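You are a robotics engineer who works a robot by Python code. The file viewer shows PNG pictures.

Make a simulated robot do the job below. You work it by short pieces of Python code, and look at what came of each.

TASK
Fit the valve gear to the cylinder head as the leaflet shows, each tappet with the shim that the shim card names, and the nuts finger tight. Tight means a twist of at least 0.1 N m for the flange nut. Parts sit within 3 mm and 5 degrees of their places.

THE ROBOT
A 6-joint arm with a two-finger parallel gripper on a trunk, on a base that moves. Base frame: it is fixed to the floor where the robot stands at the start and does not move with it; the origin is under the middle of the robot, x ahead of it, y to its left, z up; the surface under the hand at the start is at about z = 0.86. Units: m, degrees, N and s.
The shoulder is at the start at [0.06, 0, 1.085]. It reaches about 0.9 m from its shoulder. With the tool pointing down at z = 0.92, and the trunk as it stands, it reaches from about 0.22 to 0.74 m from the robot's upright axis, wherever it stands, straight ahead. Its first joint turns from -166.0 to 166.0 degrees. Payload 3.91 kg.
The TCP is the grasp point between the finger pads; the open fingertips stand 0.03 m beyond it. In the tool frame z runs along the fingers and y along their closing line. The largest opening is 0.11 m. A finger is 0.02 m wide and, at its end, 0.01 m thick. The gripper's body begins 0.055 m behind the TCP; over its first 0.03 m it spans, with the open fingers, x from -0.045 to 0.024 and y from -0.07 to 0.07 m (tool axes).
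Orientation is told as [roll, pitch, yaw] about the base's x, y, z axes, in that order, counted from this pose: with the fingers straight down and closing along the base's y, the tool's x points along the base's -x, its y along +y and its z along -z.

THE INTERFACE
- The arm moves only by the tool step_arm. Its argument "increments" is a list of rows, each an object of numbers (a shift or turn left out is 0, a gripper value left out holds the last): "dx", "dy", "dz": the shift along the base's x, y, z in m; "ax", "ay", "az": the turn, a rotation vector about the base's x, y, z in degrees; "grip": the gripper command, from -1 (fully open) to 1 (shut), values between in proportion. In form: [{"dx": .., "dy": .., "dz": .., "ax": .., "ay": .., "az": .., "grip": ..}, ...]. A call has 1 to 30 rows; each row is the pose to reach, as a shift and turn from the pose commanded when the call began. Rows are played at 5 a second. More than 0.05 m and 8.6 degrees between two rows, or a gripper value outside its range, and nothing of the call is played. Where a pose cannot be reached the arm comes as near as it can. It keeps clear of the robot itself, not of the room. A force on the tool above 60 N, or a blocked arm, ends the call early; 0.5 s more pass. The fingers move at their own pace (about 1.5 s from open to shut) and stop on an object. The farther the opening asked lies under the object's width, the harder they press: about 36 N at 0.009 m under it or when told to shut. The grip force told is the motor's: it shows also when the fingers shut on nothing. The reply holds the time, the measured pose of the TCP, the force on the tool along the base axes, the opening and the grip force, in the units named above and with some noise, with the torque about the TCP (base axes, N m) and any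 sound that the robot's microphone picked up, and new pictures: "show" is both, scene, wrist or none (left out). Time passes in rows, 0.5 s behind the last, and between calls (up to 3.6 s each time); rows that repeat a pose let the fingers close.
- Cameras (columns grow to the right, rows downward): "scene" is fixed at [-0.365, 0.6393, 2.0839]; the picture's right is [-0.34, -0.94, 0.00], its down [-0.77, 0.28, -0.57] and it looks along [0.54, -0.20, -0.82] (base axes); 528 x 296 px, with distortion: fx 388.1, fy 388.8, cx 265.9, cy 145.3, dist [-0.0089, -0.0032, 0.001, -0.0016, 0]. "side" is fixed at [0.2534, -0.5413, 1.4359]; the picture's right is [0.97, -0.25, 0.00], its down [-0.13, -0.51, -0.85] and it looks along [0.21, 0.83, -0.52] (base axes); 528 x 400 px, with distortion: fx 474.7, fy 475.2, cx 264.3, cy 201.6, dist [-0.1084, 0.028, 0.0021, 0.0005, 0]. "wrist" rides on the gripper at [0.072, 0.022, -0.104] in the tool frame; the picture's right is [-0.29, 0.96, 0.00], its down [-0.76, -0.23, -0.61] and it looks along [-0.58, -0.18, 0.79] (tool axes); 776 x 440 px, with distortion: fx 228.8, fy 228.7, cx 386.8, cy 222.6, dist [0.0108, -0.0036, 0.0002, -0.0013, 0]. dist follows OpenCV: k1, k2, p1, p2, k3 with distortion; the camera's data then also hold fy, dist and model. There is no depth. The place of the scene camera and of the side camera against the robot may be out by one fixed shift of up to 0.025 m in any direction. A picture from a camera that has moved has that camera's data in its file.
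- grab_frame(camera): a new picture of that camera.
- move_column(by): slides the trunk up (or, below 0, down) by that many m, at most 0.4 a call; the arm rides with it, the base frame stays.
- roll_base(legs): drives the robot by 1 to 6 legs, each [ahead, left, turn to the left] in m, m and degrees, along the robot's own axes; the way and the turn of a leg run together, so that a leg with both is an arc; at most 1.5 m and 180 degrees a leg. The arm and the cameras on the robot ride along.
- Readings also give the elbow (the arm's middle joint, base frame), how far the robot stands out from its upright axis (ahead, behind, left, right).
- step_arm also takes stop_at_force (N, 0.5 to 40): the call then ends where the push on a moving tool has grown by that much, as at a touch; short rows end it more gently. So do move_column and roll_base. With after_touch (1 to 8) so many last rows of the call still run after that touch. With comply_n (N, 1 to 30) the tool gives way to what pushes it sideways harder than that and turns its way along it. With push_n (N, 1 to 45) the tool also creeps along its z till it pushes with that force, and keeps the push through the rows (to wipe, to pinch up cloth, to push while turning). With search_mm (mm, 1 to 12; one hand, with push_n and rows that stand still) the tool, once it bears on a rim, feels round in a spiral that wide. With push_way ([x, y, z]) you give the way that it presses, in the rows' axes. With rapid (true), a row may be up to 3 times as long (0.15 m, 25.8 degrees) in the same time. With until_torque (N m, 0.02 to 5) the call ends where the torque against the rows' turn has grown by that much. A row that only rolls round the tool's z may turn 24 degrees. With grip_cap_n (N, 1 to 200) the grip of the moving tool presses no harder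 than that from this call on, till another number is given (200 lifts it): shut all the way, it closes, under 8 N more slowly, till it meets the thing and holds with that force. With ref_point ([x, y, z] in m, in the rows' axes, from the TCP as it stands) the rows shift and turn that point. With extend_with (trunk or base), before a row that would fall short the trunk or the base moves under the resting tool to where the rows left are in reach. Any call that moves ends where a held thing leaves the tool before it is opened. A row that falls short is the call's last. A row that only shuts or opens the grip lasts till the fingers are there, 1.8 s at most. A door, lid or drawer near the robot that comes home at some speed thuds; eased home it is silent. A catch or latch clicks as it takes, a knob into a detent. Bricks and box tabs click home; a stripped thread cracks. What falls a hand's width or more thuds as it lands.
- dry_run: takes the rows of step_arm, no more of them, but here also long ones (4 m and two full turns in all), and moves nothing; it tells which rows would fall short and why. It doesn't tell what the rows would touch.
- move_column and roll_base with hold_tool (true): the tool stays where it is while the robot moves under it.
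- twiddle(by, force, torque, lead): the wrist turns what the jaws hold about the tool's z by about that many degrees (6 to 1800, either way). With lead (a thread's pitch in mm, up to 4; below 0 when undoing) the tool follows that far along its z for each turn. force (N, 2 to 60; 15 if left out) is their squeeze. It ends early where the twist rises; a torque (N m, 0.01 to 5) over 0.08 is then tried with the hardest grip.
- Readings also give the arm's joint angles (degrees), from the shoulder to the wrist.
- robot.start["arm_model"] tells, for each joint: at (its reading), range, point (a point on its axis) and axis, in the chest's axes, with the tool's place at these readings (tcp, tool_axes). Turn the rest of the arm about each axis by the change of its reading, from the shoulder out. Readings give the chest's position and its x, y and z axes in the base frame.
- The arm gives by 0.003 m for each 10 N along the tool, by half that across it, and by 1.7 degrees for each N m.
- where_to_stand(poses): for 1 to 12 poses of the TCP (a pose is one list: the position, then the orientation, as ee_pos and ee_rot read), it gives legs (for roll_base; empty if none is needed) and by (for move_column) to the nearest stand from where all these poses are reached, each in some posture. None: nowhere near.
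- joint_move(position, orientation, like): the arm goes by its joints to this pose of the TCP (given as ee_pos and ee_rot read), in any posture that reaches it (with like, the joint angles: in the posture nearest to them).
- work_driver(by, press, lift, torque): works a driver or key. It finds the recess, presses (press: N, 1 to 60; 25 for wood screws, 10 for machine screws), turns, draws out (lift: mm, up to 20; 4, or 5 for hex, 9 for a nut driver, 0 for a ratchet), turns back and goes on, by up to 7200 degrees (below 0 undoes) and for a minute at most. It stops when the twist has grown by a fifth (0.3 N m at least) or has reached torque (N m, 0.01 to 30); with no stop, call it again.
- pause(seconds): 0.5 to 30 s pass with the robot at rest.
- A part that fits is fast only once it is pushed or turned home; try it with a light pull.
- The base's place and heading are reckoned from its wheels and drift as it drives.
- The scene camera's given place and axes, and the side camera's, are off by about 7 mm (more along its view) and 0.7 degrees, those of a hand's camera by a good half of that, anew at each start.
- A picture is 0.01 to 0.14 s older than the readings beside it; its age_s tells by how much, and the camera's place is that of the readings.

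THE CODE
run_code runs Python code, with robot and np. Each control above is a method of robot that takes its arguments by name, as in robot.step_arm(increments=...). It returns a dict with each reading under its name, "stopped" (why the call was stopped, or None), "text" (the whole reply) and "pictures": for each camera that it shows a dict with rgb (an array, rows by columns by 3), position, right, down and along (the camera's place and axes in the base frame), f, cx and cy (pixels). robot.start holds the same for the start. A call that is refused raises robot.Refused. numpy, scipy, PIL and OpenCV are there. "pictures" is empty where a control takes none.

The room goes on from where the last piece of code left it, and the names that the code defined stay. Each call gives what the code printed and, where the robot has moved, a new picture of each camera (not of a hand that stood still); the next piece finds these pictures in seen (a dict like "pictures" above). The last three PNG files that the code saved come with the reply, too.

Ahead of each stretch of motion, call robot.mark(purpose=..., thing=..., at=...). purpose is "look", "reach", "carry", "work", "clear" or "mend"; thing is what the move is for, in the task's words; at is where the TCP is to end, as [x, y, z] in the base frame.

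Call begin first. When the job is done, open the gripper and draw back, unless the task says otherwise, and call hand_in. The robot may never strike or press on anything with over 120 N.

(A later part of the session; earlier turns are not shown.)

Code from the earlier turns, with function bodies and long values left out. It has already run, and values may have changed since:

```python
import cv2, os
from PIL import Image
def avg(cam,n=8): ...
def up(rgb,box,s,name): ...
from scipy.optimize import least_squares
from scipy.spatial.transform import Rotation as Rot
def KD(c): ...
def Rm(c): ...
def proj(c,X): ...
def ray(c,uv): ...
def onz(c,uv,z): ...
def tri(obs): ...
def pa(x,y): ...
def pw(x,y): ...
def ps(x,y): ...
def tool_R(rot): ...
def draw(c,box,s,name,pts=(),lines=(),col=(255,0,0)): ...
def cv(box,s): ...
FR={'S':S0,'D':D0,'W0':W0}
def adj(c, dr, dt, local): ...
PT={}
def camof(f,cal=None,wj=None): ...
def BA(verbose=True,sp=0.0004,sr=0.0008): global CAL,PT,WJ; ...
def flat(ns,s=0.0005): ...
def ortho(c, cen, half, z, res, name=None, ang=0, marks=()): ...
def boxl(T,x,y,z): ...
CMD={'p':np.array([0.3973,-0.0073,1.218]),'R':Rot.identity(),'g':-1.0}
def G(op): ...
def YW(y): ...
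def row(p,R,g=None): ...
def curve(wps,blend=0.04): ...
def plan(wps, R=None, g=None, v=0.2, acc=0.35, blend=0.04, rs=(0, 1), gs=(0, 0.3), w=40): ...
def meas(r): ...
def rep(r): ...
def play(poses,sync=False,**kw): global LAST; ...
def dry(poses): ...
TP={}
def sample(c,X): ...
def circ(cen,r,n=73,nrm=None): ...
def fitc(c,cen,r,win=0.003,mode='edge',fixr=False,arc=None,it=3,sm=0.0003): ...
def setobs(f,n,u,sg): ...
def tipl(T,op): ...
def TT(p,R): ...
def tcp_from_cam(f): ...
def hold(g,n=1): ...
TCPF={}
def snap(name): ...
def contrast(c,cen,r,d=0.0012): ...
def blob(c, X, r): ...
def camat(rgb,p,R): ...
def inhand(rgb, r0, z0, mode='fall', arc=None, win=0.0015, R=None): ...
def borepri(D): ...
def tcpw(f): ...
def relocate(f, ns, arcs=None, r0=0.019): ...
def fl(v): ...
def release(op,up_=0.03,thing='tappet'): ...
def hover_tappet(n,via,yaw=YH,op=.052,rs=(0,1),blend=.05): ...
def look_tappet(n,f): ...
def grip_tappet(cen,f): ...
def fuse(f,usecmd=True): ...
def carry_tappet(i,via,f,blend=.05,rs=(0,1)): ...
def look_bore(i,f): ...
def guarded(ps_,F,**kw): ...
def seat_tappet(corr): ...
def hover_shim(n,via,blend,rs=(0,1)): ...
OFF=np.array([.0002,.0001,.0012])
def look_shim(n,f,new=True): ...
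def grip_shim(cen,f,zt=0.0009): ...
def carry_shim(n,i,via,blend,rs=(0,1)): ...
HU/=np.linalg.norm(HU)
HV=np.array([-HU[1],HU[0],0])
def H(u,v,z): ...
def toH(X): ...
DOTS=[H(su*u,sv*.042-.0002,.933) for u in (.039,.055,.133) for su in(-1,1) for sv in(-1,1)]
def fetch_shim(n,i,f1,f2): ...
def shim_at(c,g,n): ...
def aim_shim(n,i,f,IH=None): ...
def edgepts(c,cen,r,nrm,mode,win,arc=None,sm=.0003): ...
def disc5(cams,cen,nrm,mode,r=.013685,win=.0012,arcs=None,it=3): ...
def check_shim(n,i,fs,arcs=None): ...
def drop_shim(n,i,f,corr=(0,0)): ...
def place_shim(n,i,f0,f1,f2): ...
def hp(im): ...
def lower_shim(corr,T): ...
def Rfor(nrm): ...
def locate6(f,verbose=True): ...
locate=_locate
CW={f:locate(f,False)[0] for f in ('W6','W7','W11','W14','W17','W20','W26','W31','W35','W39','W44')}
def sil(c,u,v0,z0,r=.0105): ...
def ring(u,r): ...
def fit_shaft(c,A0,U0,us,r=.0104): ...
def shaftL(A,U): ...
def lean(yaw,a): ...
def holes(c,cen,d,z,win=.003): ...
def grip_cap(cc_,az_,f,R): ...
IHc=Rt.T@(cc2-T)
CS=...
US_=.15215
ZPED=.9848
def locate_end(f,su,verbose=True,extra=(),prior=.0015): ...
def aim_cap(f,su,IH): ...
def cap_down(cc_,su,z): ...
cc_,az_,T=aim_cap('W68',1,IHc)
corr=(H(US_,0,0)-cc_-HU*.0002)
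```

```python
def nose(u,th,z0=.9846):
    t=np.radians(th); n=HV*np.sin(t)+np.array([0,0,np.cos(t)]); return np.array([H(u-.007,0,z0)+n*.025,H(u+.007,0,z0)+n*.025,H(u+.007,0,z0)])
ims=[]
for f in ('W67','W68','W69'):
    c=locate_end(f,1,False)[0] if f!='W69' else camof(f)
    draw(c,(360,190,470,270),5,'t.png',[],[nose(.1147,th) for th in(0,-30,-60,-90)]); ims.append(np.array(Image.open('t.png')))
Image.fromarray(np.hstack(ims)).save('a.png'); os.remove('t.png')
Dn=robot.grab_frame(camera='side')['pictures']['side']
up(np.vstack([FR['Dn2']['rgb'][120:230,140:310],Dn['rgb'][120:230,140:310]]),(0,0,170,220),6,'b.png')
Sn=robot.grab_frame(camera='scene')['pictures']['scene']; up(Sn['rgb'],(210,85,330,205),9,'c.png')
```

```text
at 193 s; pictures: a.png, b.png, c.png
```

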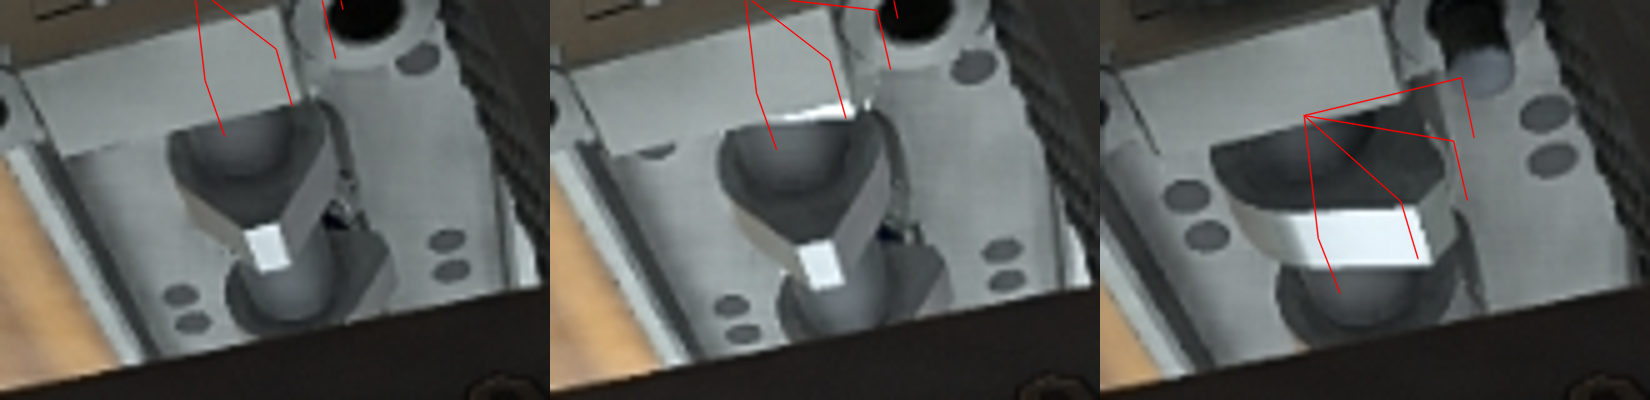

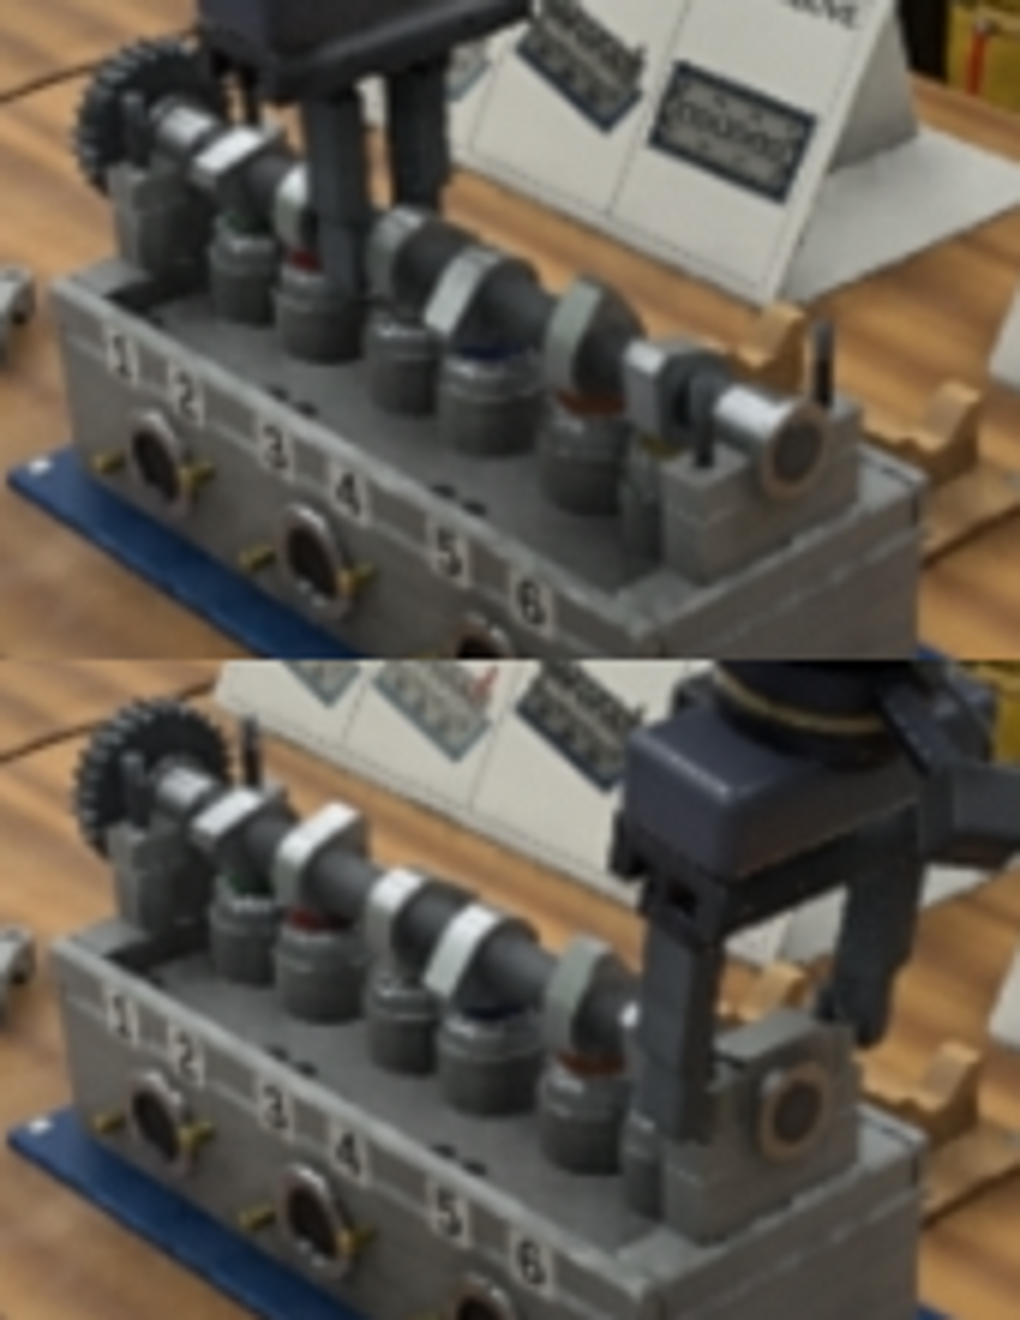

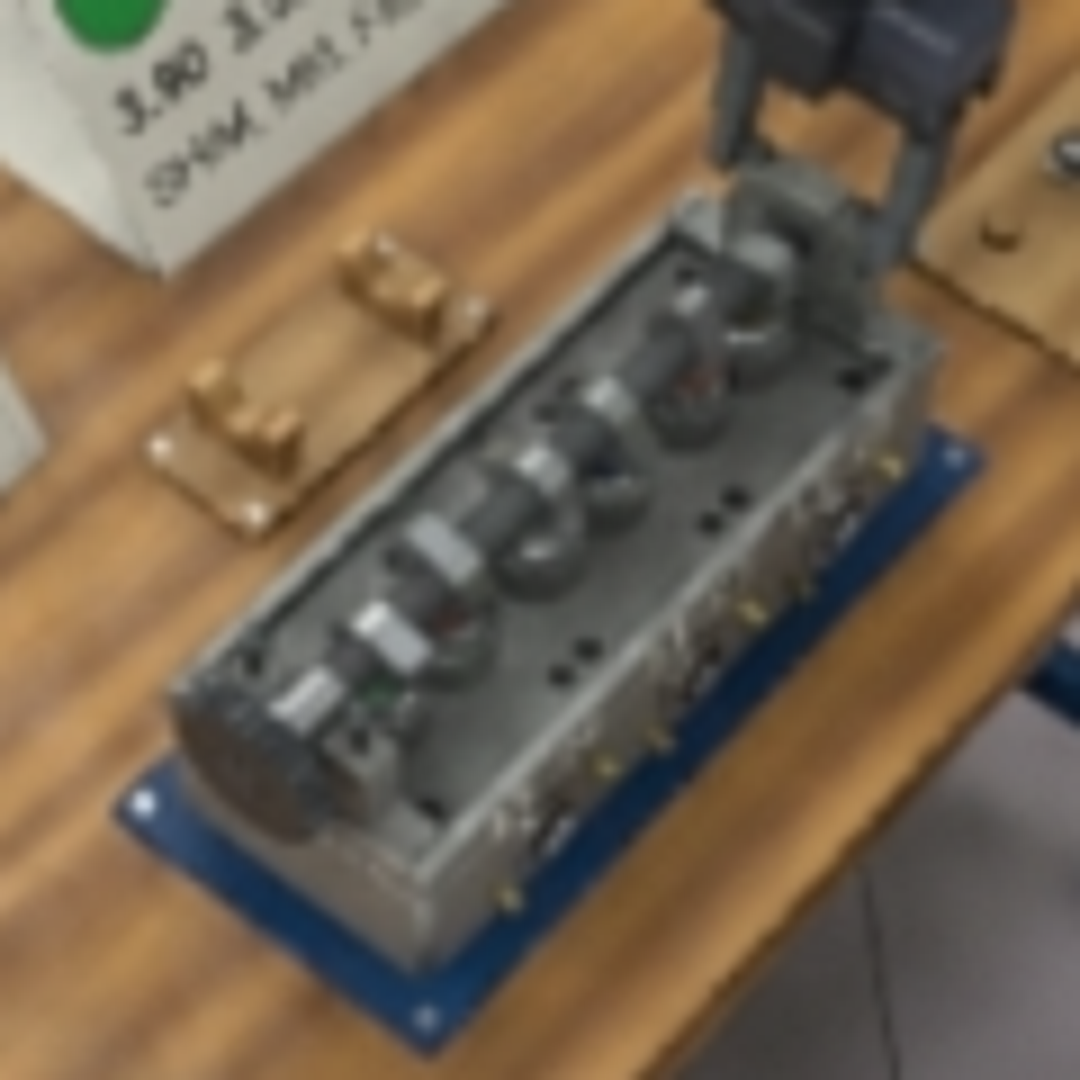

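```python
from PIL import Image
for cam in ['scene','side','wrist']:
    p=robot.grab_frame(camera=cam)['pictures'][cam]
    Image.fromarray(p['rgb']).resize((p['rgb'].shape[1]*2,p['rgb'].shape[0]*2),Image.LANCZOS).save(cam+'.png')
print(robot.start['arm_model'])
```

```text
{'at': [1.21, 4.9, 0.0, 84.46, 0.0, 90.64, -1.21], 'range': [[-164.0, 164.0], [-84.0, 118.0], [0.0, 0.0], [2.0, 152.0], [-164.0, 164.0], [-115.0, 115.0], [-172.0, 172.0]], 'point': [[0.0598, -0.0004, -0.1655], [0.0597, -0.0005, 0.0002], [0.069, -0.0007, 0.109], [0.0609, -0.0007, 0.3654], [0.1687, -0.0029, 0.3366], [0.3971, -0.0078, 0.3392], [0.3971, -0.0078, 0.2692]], 'axis': [[0.0002, 0.0004, -1.0], [0.0211, 0.9998, 0.0005], [0.0, 0.0, 0.0], [0.0211, 0.9998, 0.0005], [0.9997, -0.0212, 0.0114], [0.0211, 0.9998, 0.0004], [0.0002, 0.0004, -1.0]], 'slides': [False, False, False, False, False, False, False], 'tcp': [0.3971, -0.0077, 0.1342], 'tool_axes': [[-1.0, 0.0, -0.0002], [0.0, 1.0, 0.0004], [0.0002, 0.0004, -1.0]]}
at 193 s; pictures: scene.png, side.png, wrist.png
```

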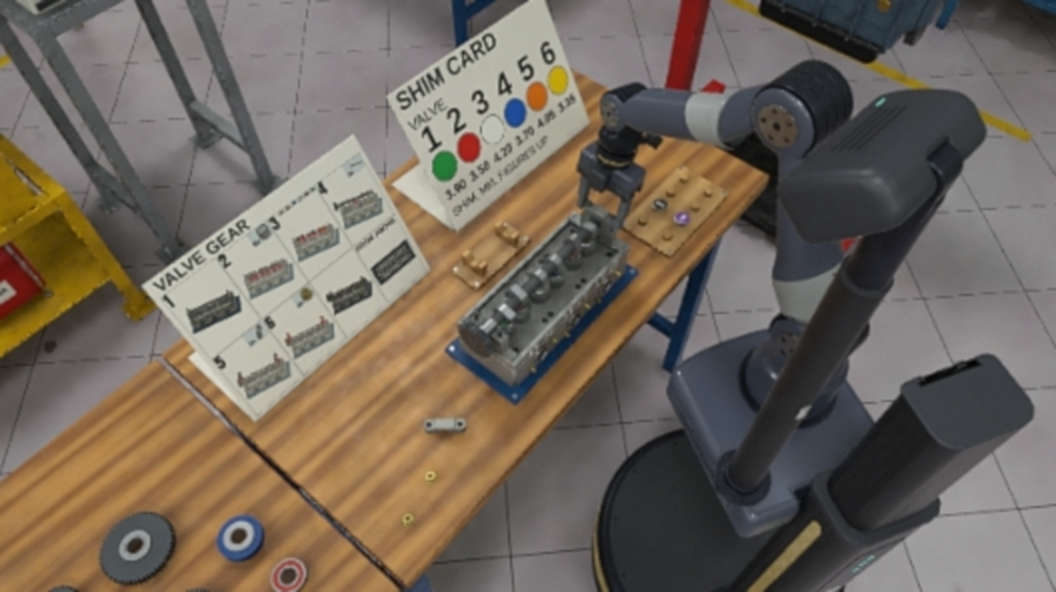

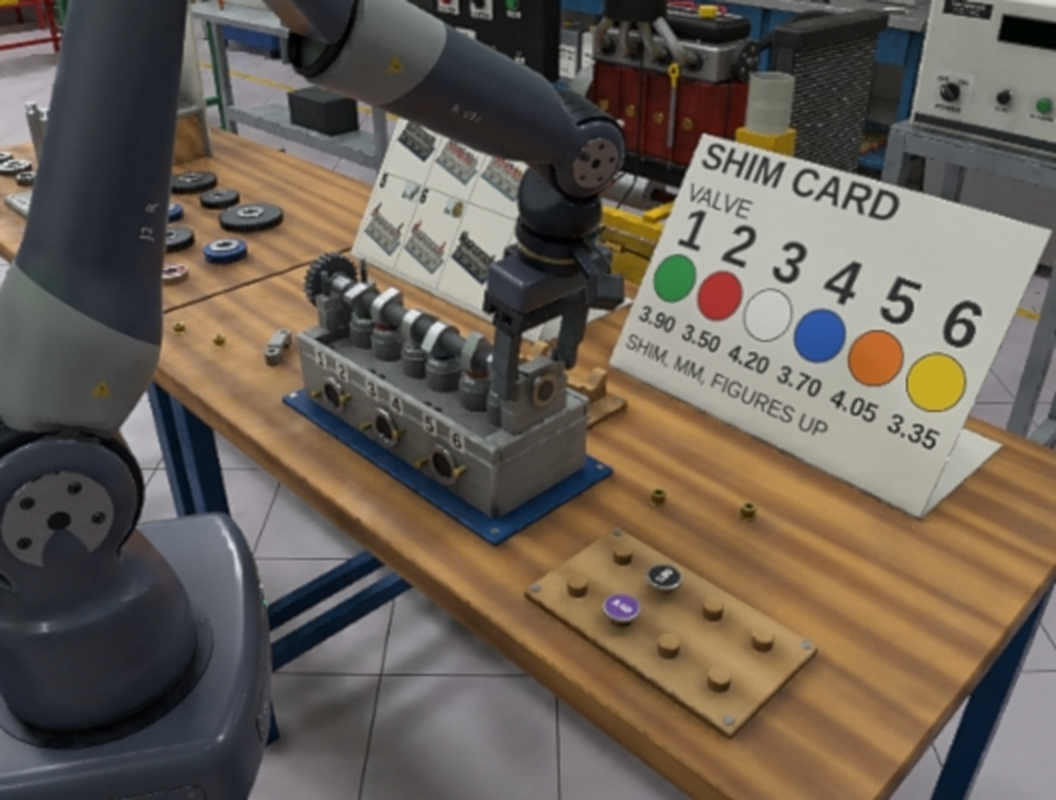

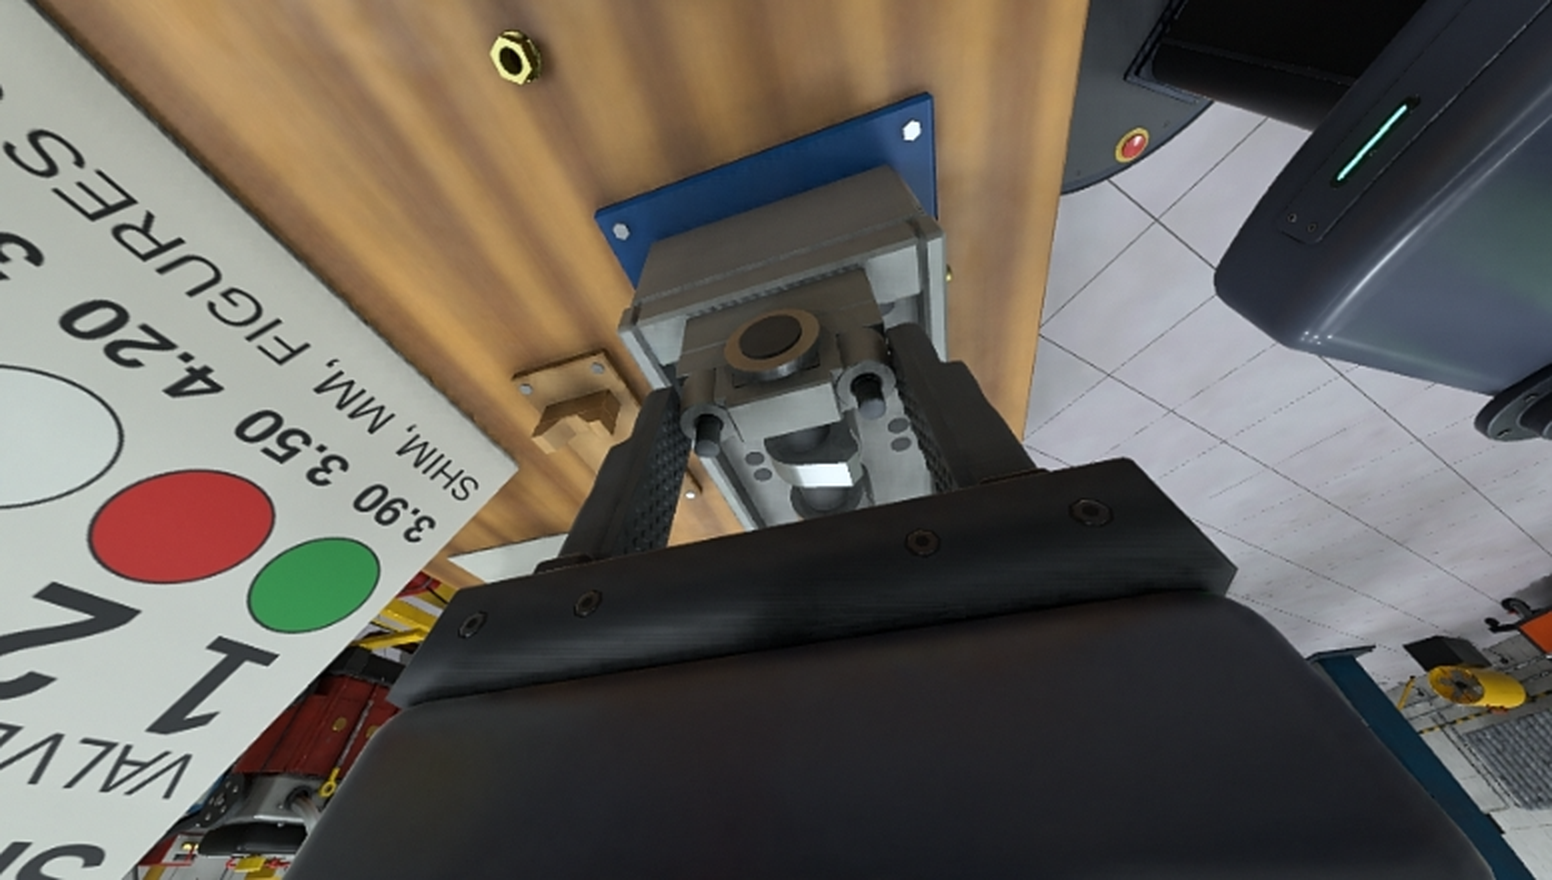

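```python
c=snap('W70')
g=onz(c,np.array([257,29.]),0.868); print(g)
ortho(c,g,.016,.868,.00005,'a.png')
up(c['rgb'],(235,8,281,52),16,'b.png')
p0=CMD['p'].copy(); upv=CMD['R'].apply([0,0,1.])
RA=YW(-18)
hov=np.array([0.2025,0.564,0.8745+0.02+0.045])
ps=plan([p0+upv*.02,np.r_[p0[:2]+upv[:2]*.06,1.12],[0.30,0.42,1.13],[0.2025,0.564,1.10],hov],RA,G(.09),v=.25,blend=.05,rs=(.1,.8))
print(len(ps)); dry(ps)
```

```text
[0.5585 0.1472 0.868 ]
25
every row is in reach
at 193 s; pictures: scene, wrist, side, a.png, b.png
```

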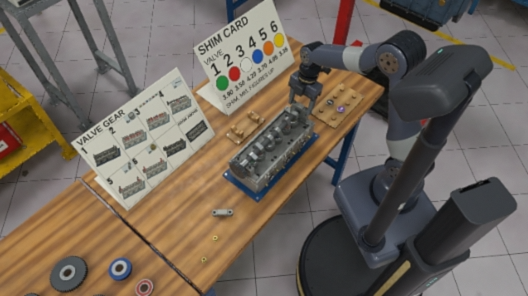

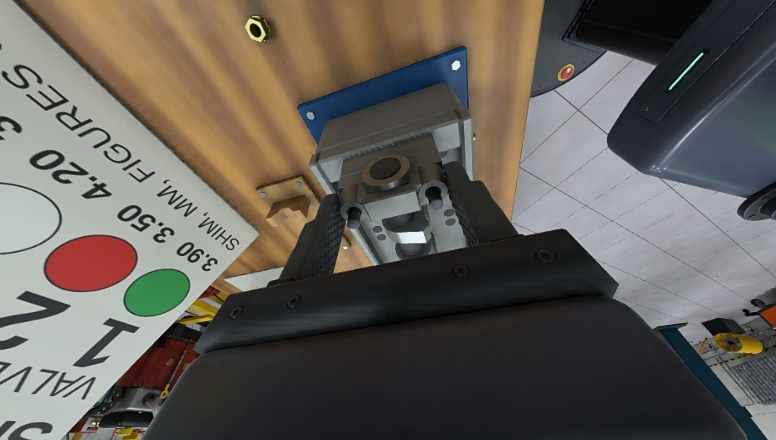

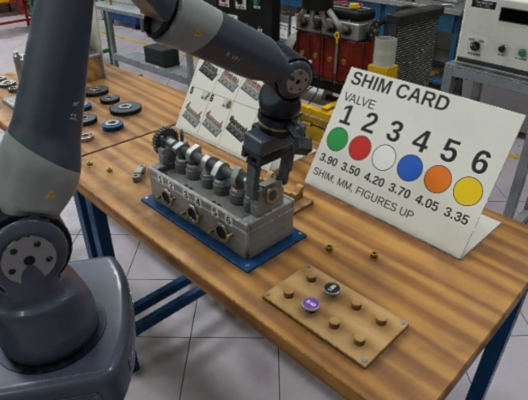

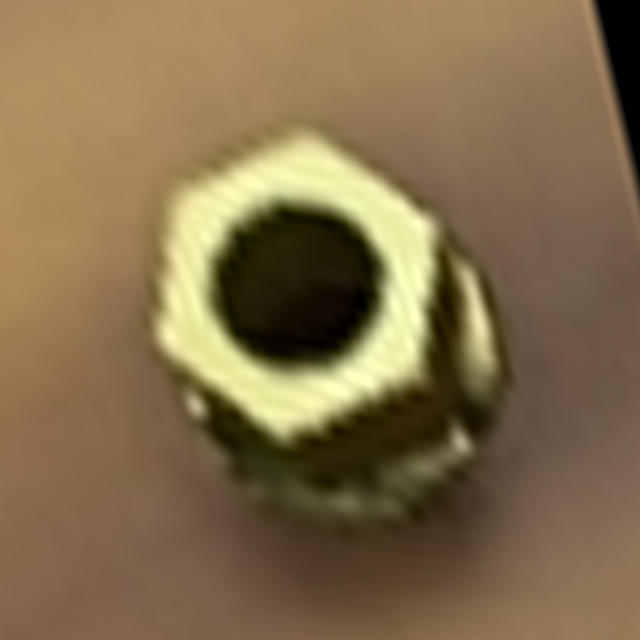

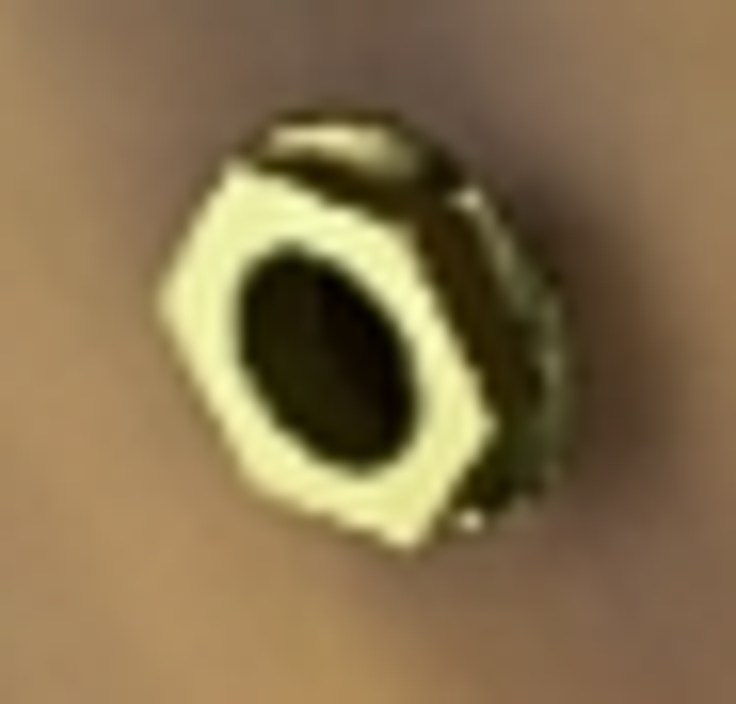

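```python
PT['nutA']=np.array([0.5592,0.1479,0.868])
robot.mark(purpose='clear',thing='cap on the valve-6 end',at=fl(p0+upv*.06))
play(hold(G(.083),1))
robot.mark(purpose='reach',thing='second cap',at=fl([0.2025,0.564,0.8945]))
ps=plan([p0+upv*.02,np.r_[p0[:2]+upv[:2]*.06,1.12],[0.30,0.42,1.13],[0.2025,0.564,1.10],hov],RA,G(.09),v=.25,blend=.05,rs=(.1,.8))
play(ps)
c=snap('W71')
d=np.array([np.cos(np.radians(72)),np.sin(np.radians(72)),0])
cc_,az_,Hs=holes(c,np.array([0.2025,0.564]),d,0.8745); print(cc_,az_)
draw(c,(300,80,480,240),6,'a.png',[],[circ(h,r_) for h in Hs for r_ in(.0047,.009)])
```

```text
t 193.3 pos [0.446  0.1849 1.0242] err mm [0.1 0.2 1.1] rot [-0.2, -10.1, 119.8] F [0.3, 0.1, 0.0] M [0.01, 0.0, -0.02] op 0.0833 gf 0.0 stopped None
  > mean force: [-0.06, 0.0, -0.19]
  > joints allow a turn about the tool's z of: [270.0, -60.0]
t 198.7 pos [0.2026 0.5639 0.9414] err mm [ 0.1 -0.1  1.9] rot [-0.1, -0.2, -18.1] F [-0.5, 0.1, 0.4] M [-0.02, 0.0, -0.03] op 0.0901 gf 0.1 stopped None
  > joints allow a turn about the tool's z of: [70.0, -260.0]
   hole r 4.65 e 0.10  boss r 8.87 e 0.19 d [ 0.26 -0.36]
   hole r 4.77 e 0.10  boss r 9.08 e 0.19 d [0.11 0.14]
[0.2038 0.5613 0.8742] 71.73555003733519
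at 199 s; pictures: scene, wrist, side, a.png
```

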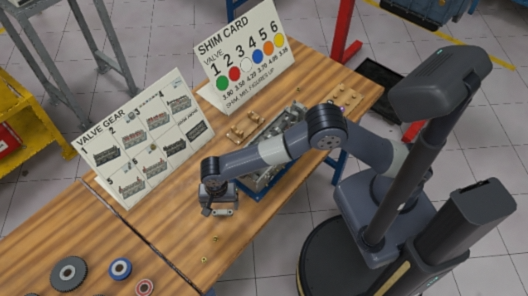

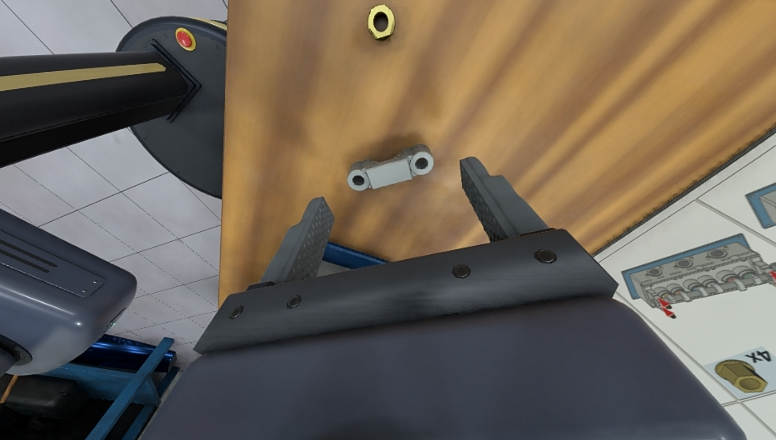

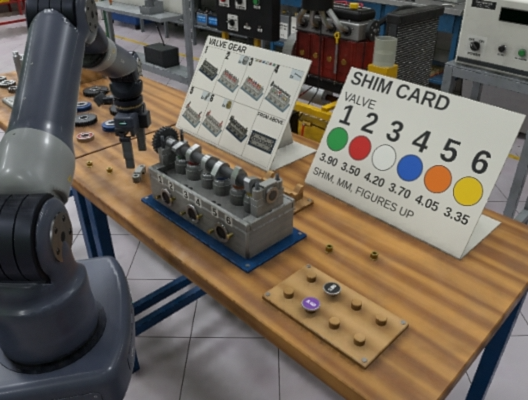

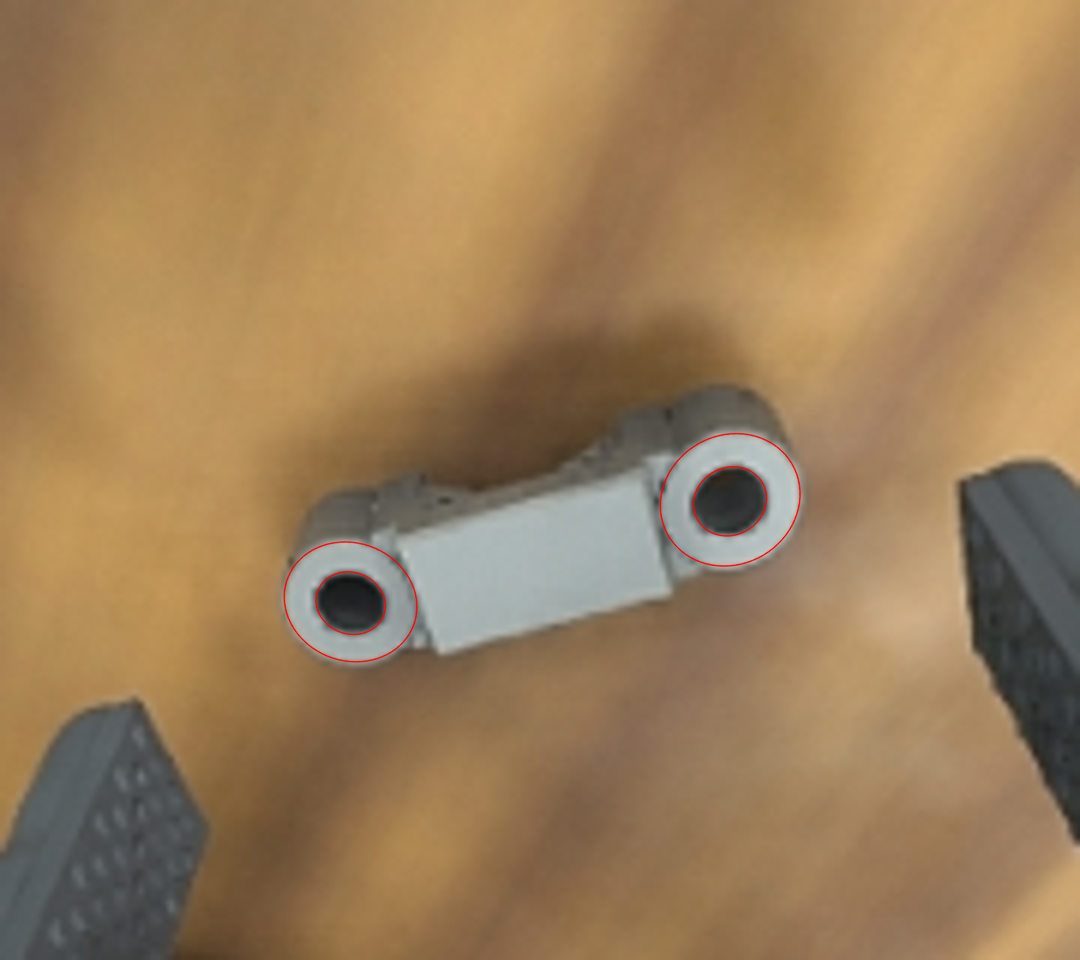

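```python
RA=YW(az_-90)
r=grip_cap(cc_,az_,'W71',RA)
c=snap('W72'); T=TCPF['W72'][0]; Rt=TT(*TCPF['W72'])[1]
cc2,az2,Hs=holes(c,cc_,d,cc_[2],win=.002); IHc2=Rt.T@(cc2-T); print(cc2,az2,IHc2*1e3,IHc*1e3)
draw(c,(300,80,480,240),6,'a.png',[],[circ(h,r_) for h in Hs for r_ in(.0047,.009)])
up(c['rgb'],(340,0,430,60),12,'b.png')
```

```text
t 201.4 pos [0.2028 0.561  0.8945] err mm [-0.5 -0.4  1.5] rot [-0.2, -0.2, -18.1] F [0.0, 0.1, 0.8] M [-0.03, 0.01, 0.02] op 0.0702 gf 21.6 stopped None
  > mean force: [-0.21, 0.39, -0.02]
  > joints allow a turn about the tool's z of: [70.0, -260.0]
   hole r 4.70 e 0.09  boss r 9.59 e 0.12 d [-0.06  0.14]
   hole r 4.99 e 0.05  boss r 9.01 e 0.13 d [0.03 0.11]
[0.2048 0.5605 0.8746] 71.36586756039037 [-1.6578 -0.3207 19.3723] [-2.1557 -0.2496 20.3409]
at 201 s; pictures: scene, wrist, side, a.png, b.png
```

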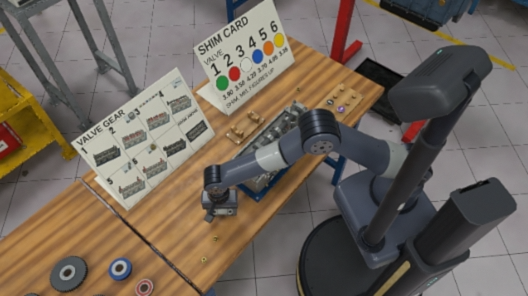

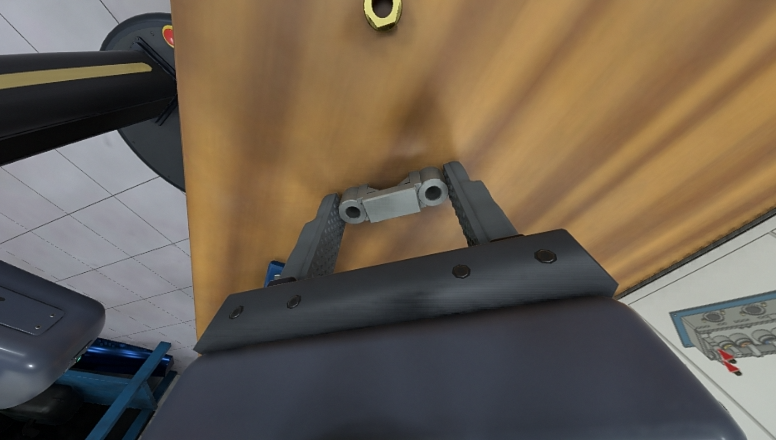

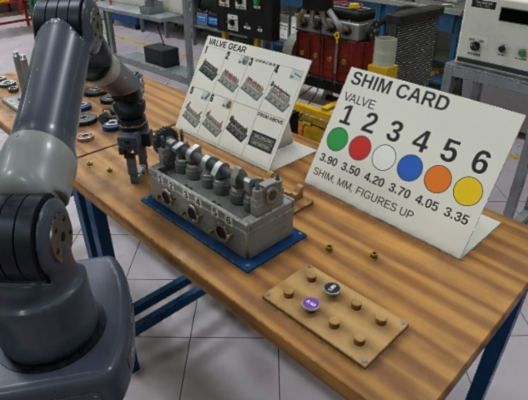

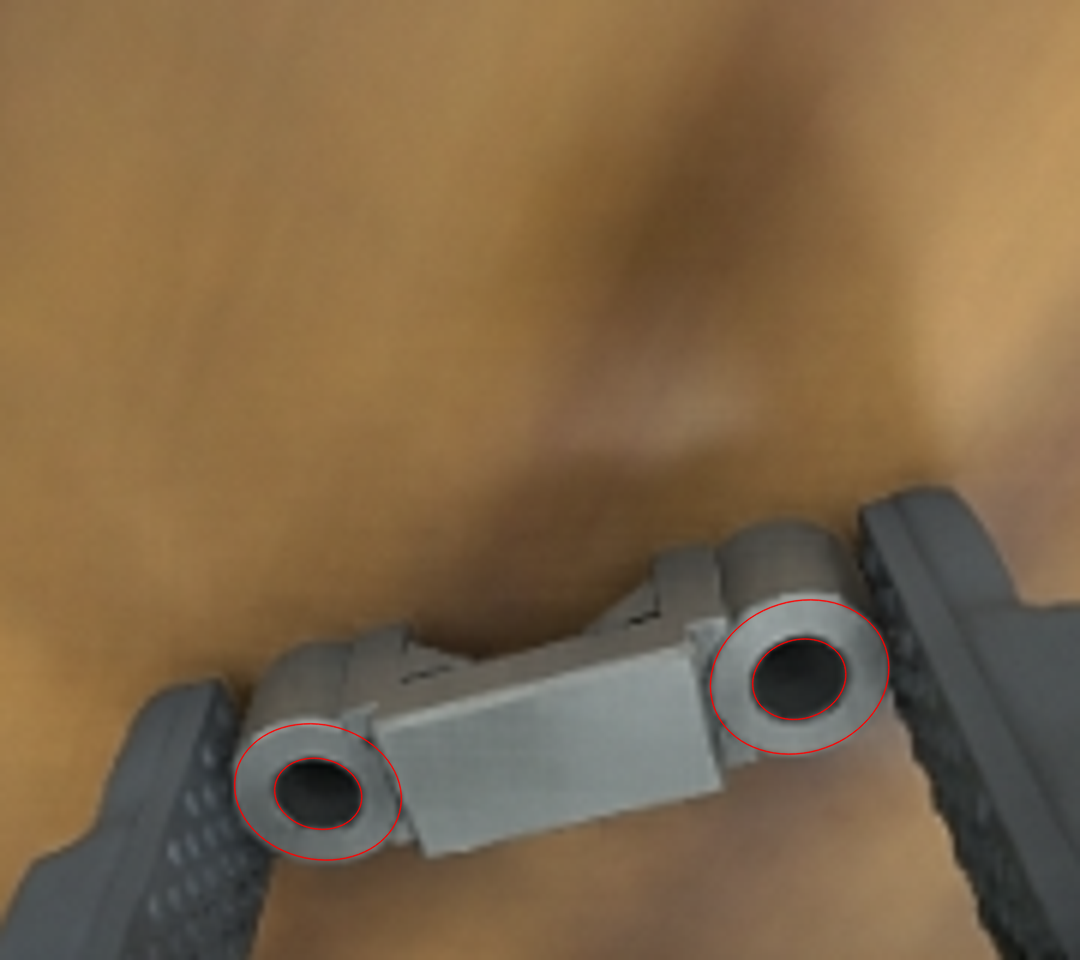

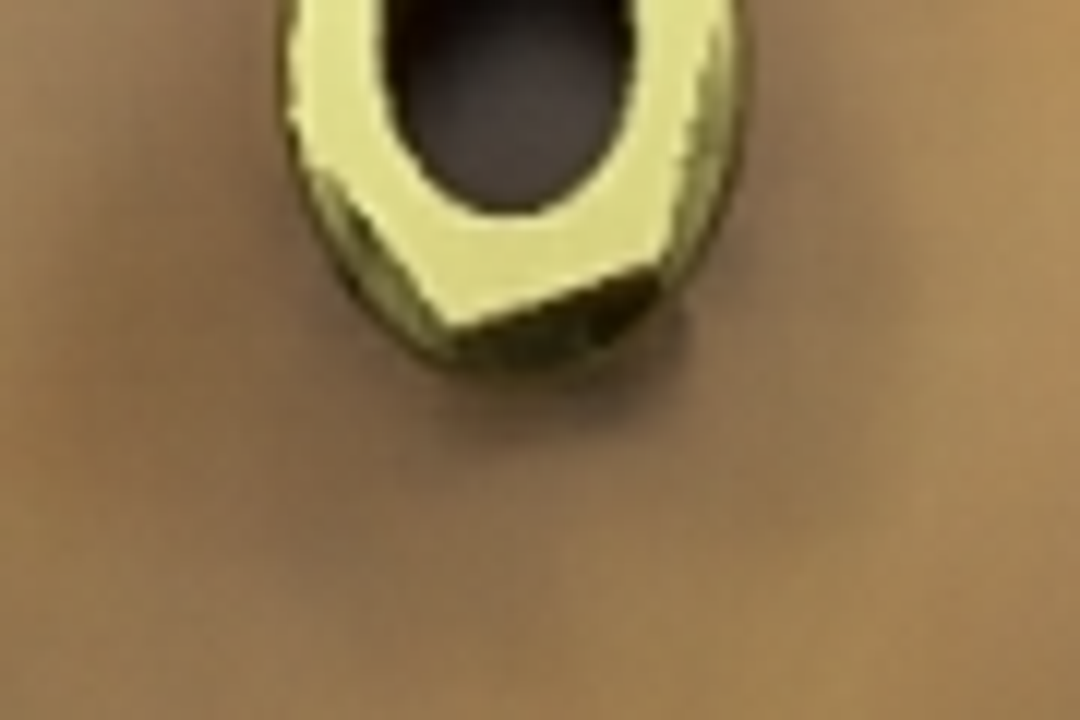

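```python
RP=YW(-59.87+0.3); Rt=TT([0,0,0],RP)[1]
tgt=H(-US_,0,1.0143+.018+.02)-Rt@IHc2-OFF; print(tgt)
p0=CMD['p'].copy()
ps=plan([np.r_[p0[:2],1.095],np.r_[tgt[:2],1.095],tgt],RP,v=.18,acc=.3,blend=.03,rs=(.25,.9)); dry(ps)
robot.mark(purpose='carry',thing='second cap onto the studs at the gear end',at=fl(tgt-[0,0,.05]))
play(ps+[(tgt,RP,None)])
c=snap('W73')
cc_,az_,T=aim_cap('W73',-1,IHc2)
```

```text
[0.2904 0.4543 1.0705]
every row is in reach
t 204.3 pos [0.2911 0.4547 1.0725] err mm [0.7 0.4 2. ] rot [-0.2, -0.2, -59.6] F [0.4, 0.0, -0.9] M [0.02, 0.0, 0.04] op 0.0702 gf 21.2 stopped None
  > joints allow a turn about the tool's z of: [50.0, -290.0]
marks [((np.float64(-39.0), np.float64(-42.0)), array([0.1, 0.3])), ((np.float64(-39.0), np.float64(42.0)), array([-0.2,  0.2])), ((np.float64(-55.0), np.float64(-42.0)), array([ 0.2, -0.1])), ((np.float64(-55.0), np.float64(42.0)), array([-0.1,  0.3])), ((np.float64(-133.0), np.float64(-42.0)), array([-2.6, -1.7])), ((np.float64(-152.0), np.float64(-26.0)), array([0.3, 0. ])), ((np.float64(-152.0), np.float64(26.0)), array([-0., -0.]))] 
 tcp-cmd [-0.49  3.6   1.85] rot [-0.02  0.01 -0.16]
   hole r 4.69 e 0.10  boss r 9.26 e 0.16 d [-0.37  0.23]
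   hole r 4.72 e 0.09  boss r 8.93 e 0.15 d [-0.36  0.45]
cap at [-155.79    1.09 1053.05] az 30.098805241316814 in hand [-1.3566 -0.346  19.2774]
   lower rim [0.05 0.22] 0.19
   lower rim [-0.17  0.21] 0.11
at 204 s; pictures: scene, wrist, side, a.png
```

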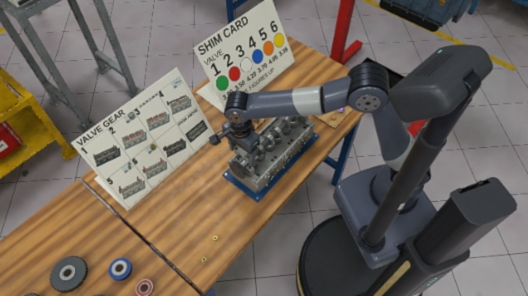

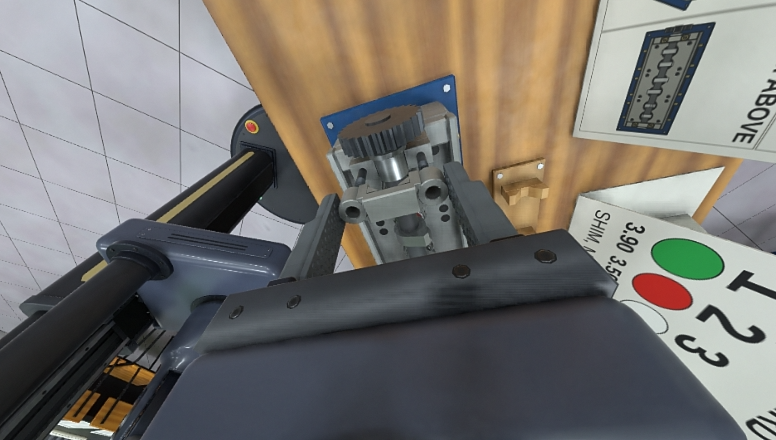

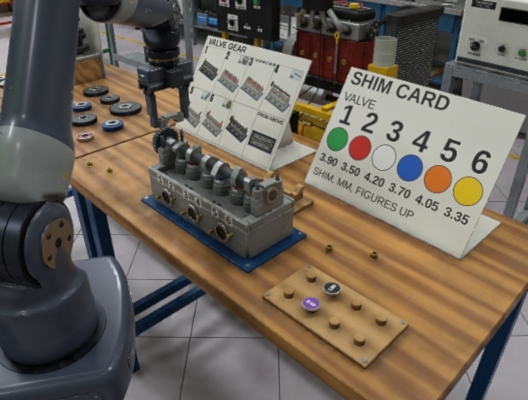

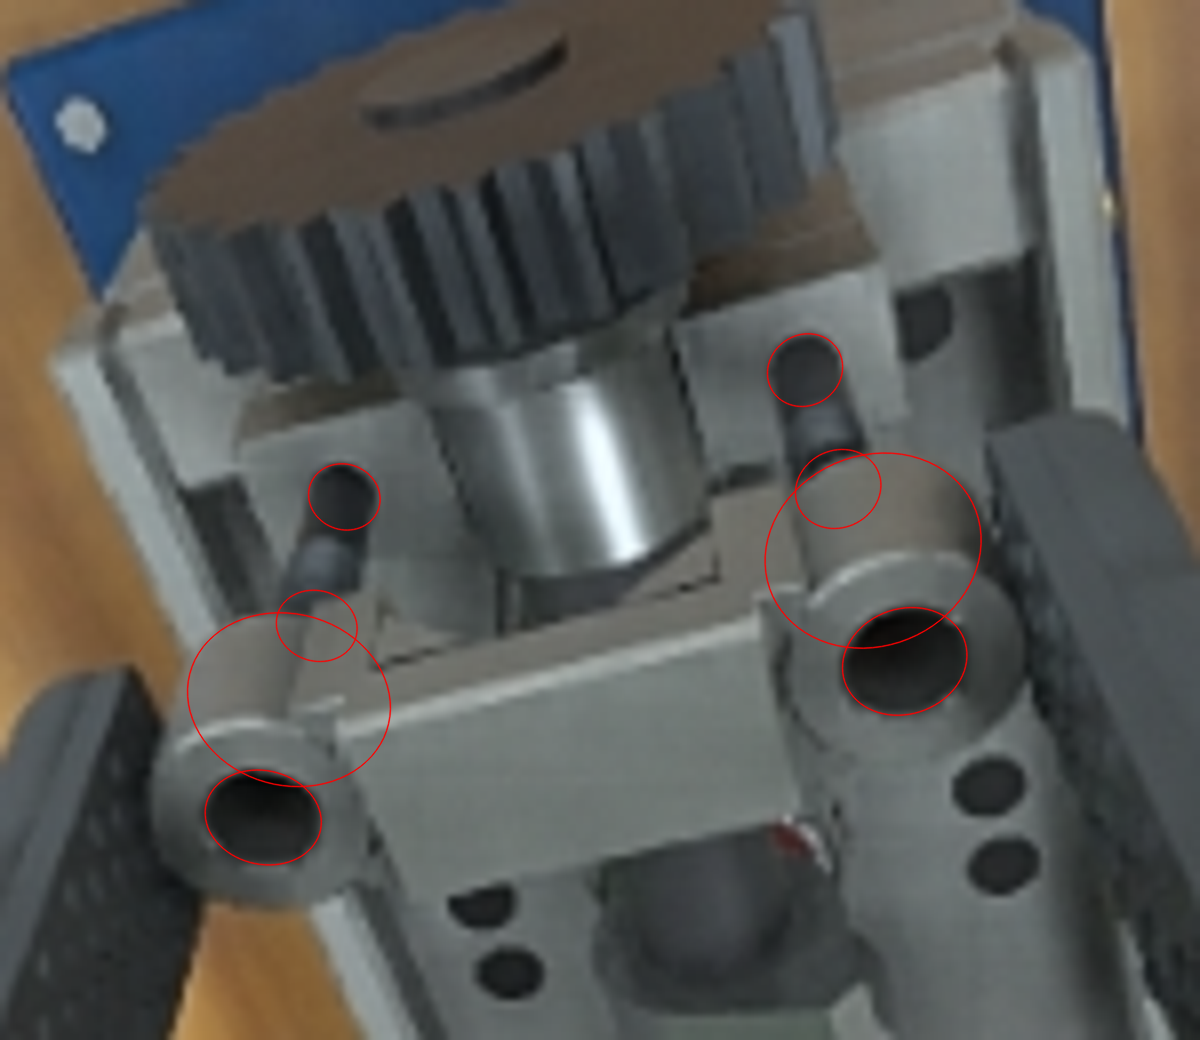

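```python
cap_down(cc_,-1,1.0143+.018+.002)
c=snap('W74')
cc_,az_,T=aim_cap('W74',-1,IHc2)
```

```text
t 205.7 pos [0.2922 0.452  1.0517] err mm [ 0.9  1.4 -0. ] rot [-0.2, -0.2, -59.6] F [0.7, 1.1, -0.7] M [-0.01, 0.0, -0.01] op 0.0702 gf 21.6 stopped None
  > joints allow a turn about the tool's z of: [50.0, -290.0]
marks [((np.float64(-39.0), np.float64(-42.0)), array([0.1, 0.1])), ((np.float64(-39.0), np.float64(42.0)), array([-0.4,  0.1])), ((np.float64(-55.0), np.float64(-42.0)), array([0.3, 0.1])), ((np.float64(-55.0), np.float64(42.0)), array([-0.2,  0.2])), ((np.float64(-152.0), np.float64(26.0)), array([ 0.1, -0.3]))] 
 tcp-cmd [-0.81  3.45  0.31] rot [-0.09  0.   -0.06]
   hole r 4.69 e 0.10  boss r 9.39 e 0.13 d [-0.27  0.12]
   hole r 4.71 e 0.10  boss r 8.95 e 0.16 d [-0.3   0.46]
cap at [-152.16   -0.37 1032.76] az 30.248629224773598 in hand [-1.3787 -0.3729 19.2822]
   lower rim [-0.41  1.11] 0.25
   lower rim [-0.17  0.26] 0.1
at 206 s; pictures: scene, wrist, side, a.png
```

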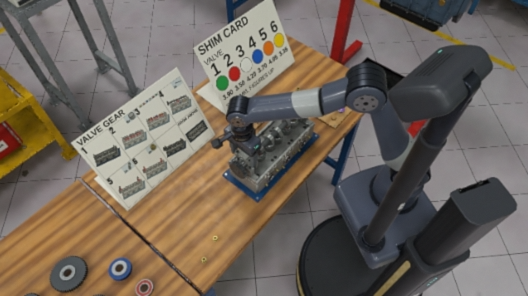

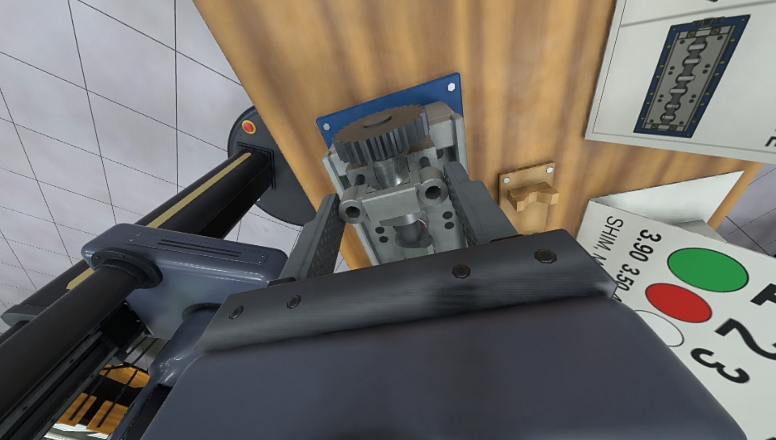

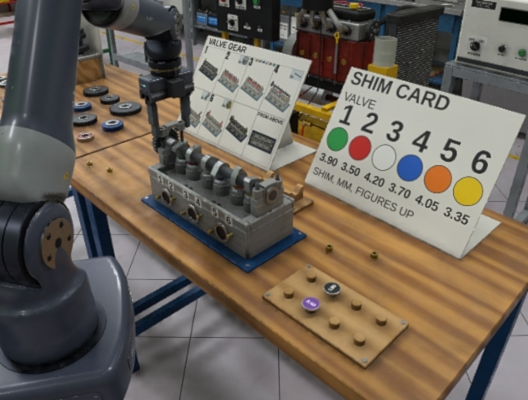

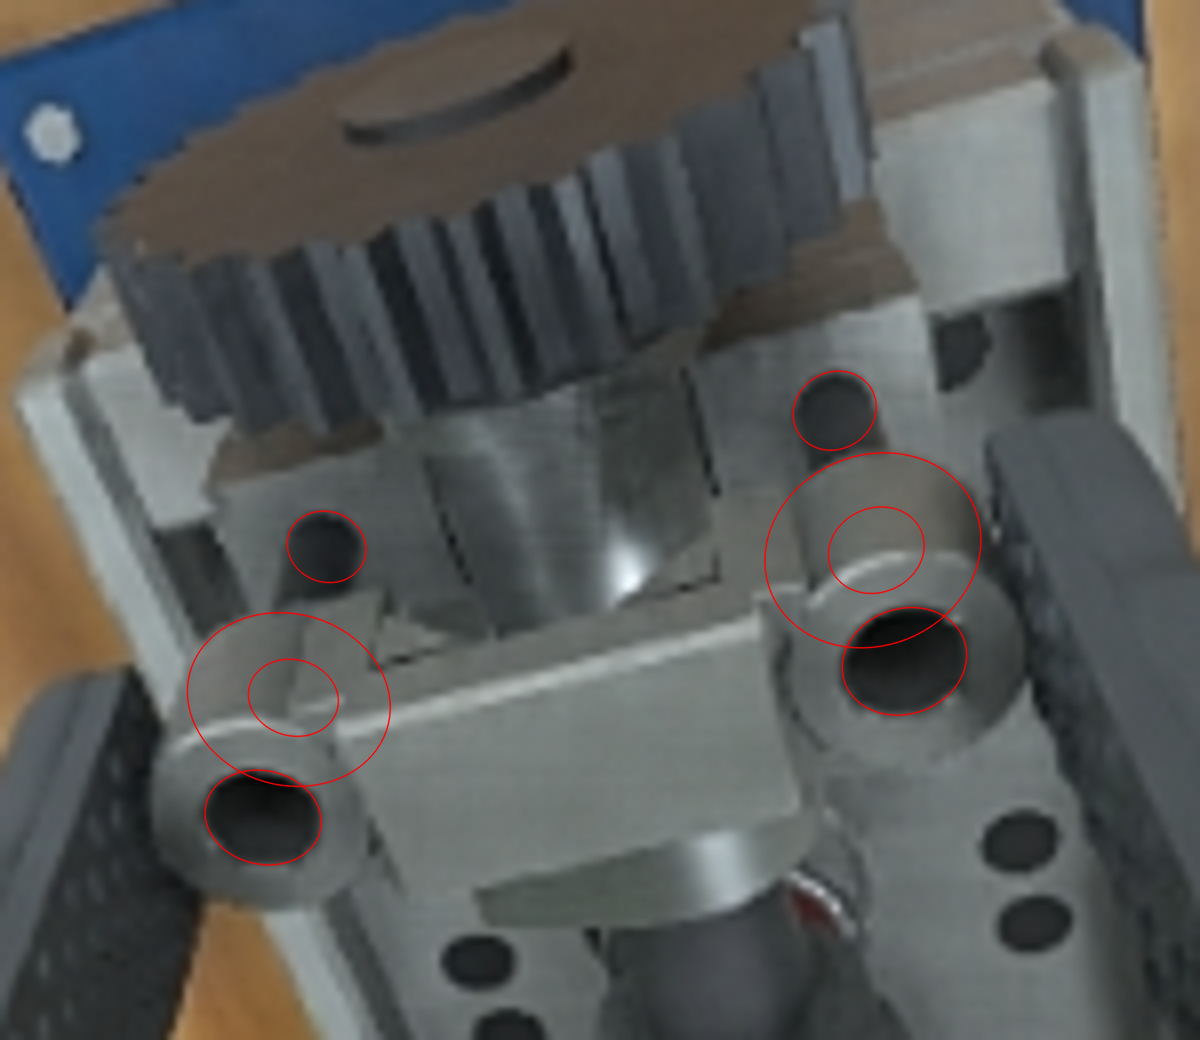

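```python
p=CMD['p']+HV*0.0001
ps=[(p-[0,0,z],CMD['R'],None) for z in np.r_[.001,.002,.0035,.005,np.arange(.008,.0291,.003),.030,.031,.032,.033,.034]]
r=guarded(ps,6)
c=snap('W75'); 
T=TCPF['W75'][0]; g=T+TT(*TCPF['W75'])[1]@IHc2; print('boss top by hand',g, 'expected z',ZPED+.018)
up(c['rgb'],(320,110,470,240),8,'a.png')
up(robot.grab_frame(camera='side')['pictures']['side']['rgb'],(135,105,205,185),12,'b.png')
```

```text
t 209.7 pos [0.2919 0.4522 1.0221] err mm [0.5 1.6 4.4] rot [-0.2, -0.2, -59.6] F [0.6, -0.2, -0.7] M [0.01, -0.04, 0.01] op 0.0702 gf 21.1 stopped stopped in row 17: the force on the tool changed by as much as was asked; the commanded pose now lies on the row's line, as far along as the tool got
  > joints allow a turn about the tool's z of: [50.0, -290.0]
  > stopped in row 17: the force on the tool changed by as much as was asked; the commanded pose now lies on the row's line, as far along as the tool got
cmd now [0.2914 0.4506 1.0209]
boss top by hand [0.2918 0.4494 1.0027] expected z 1.0028
at 210 s; pictures: scene, wrist, side, a.png, b.png
```

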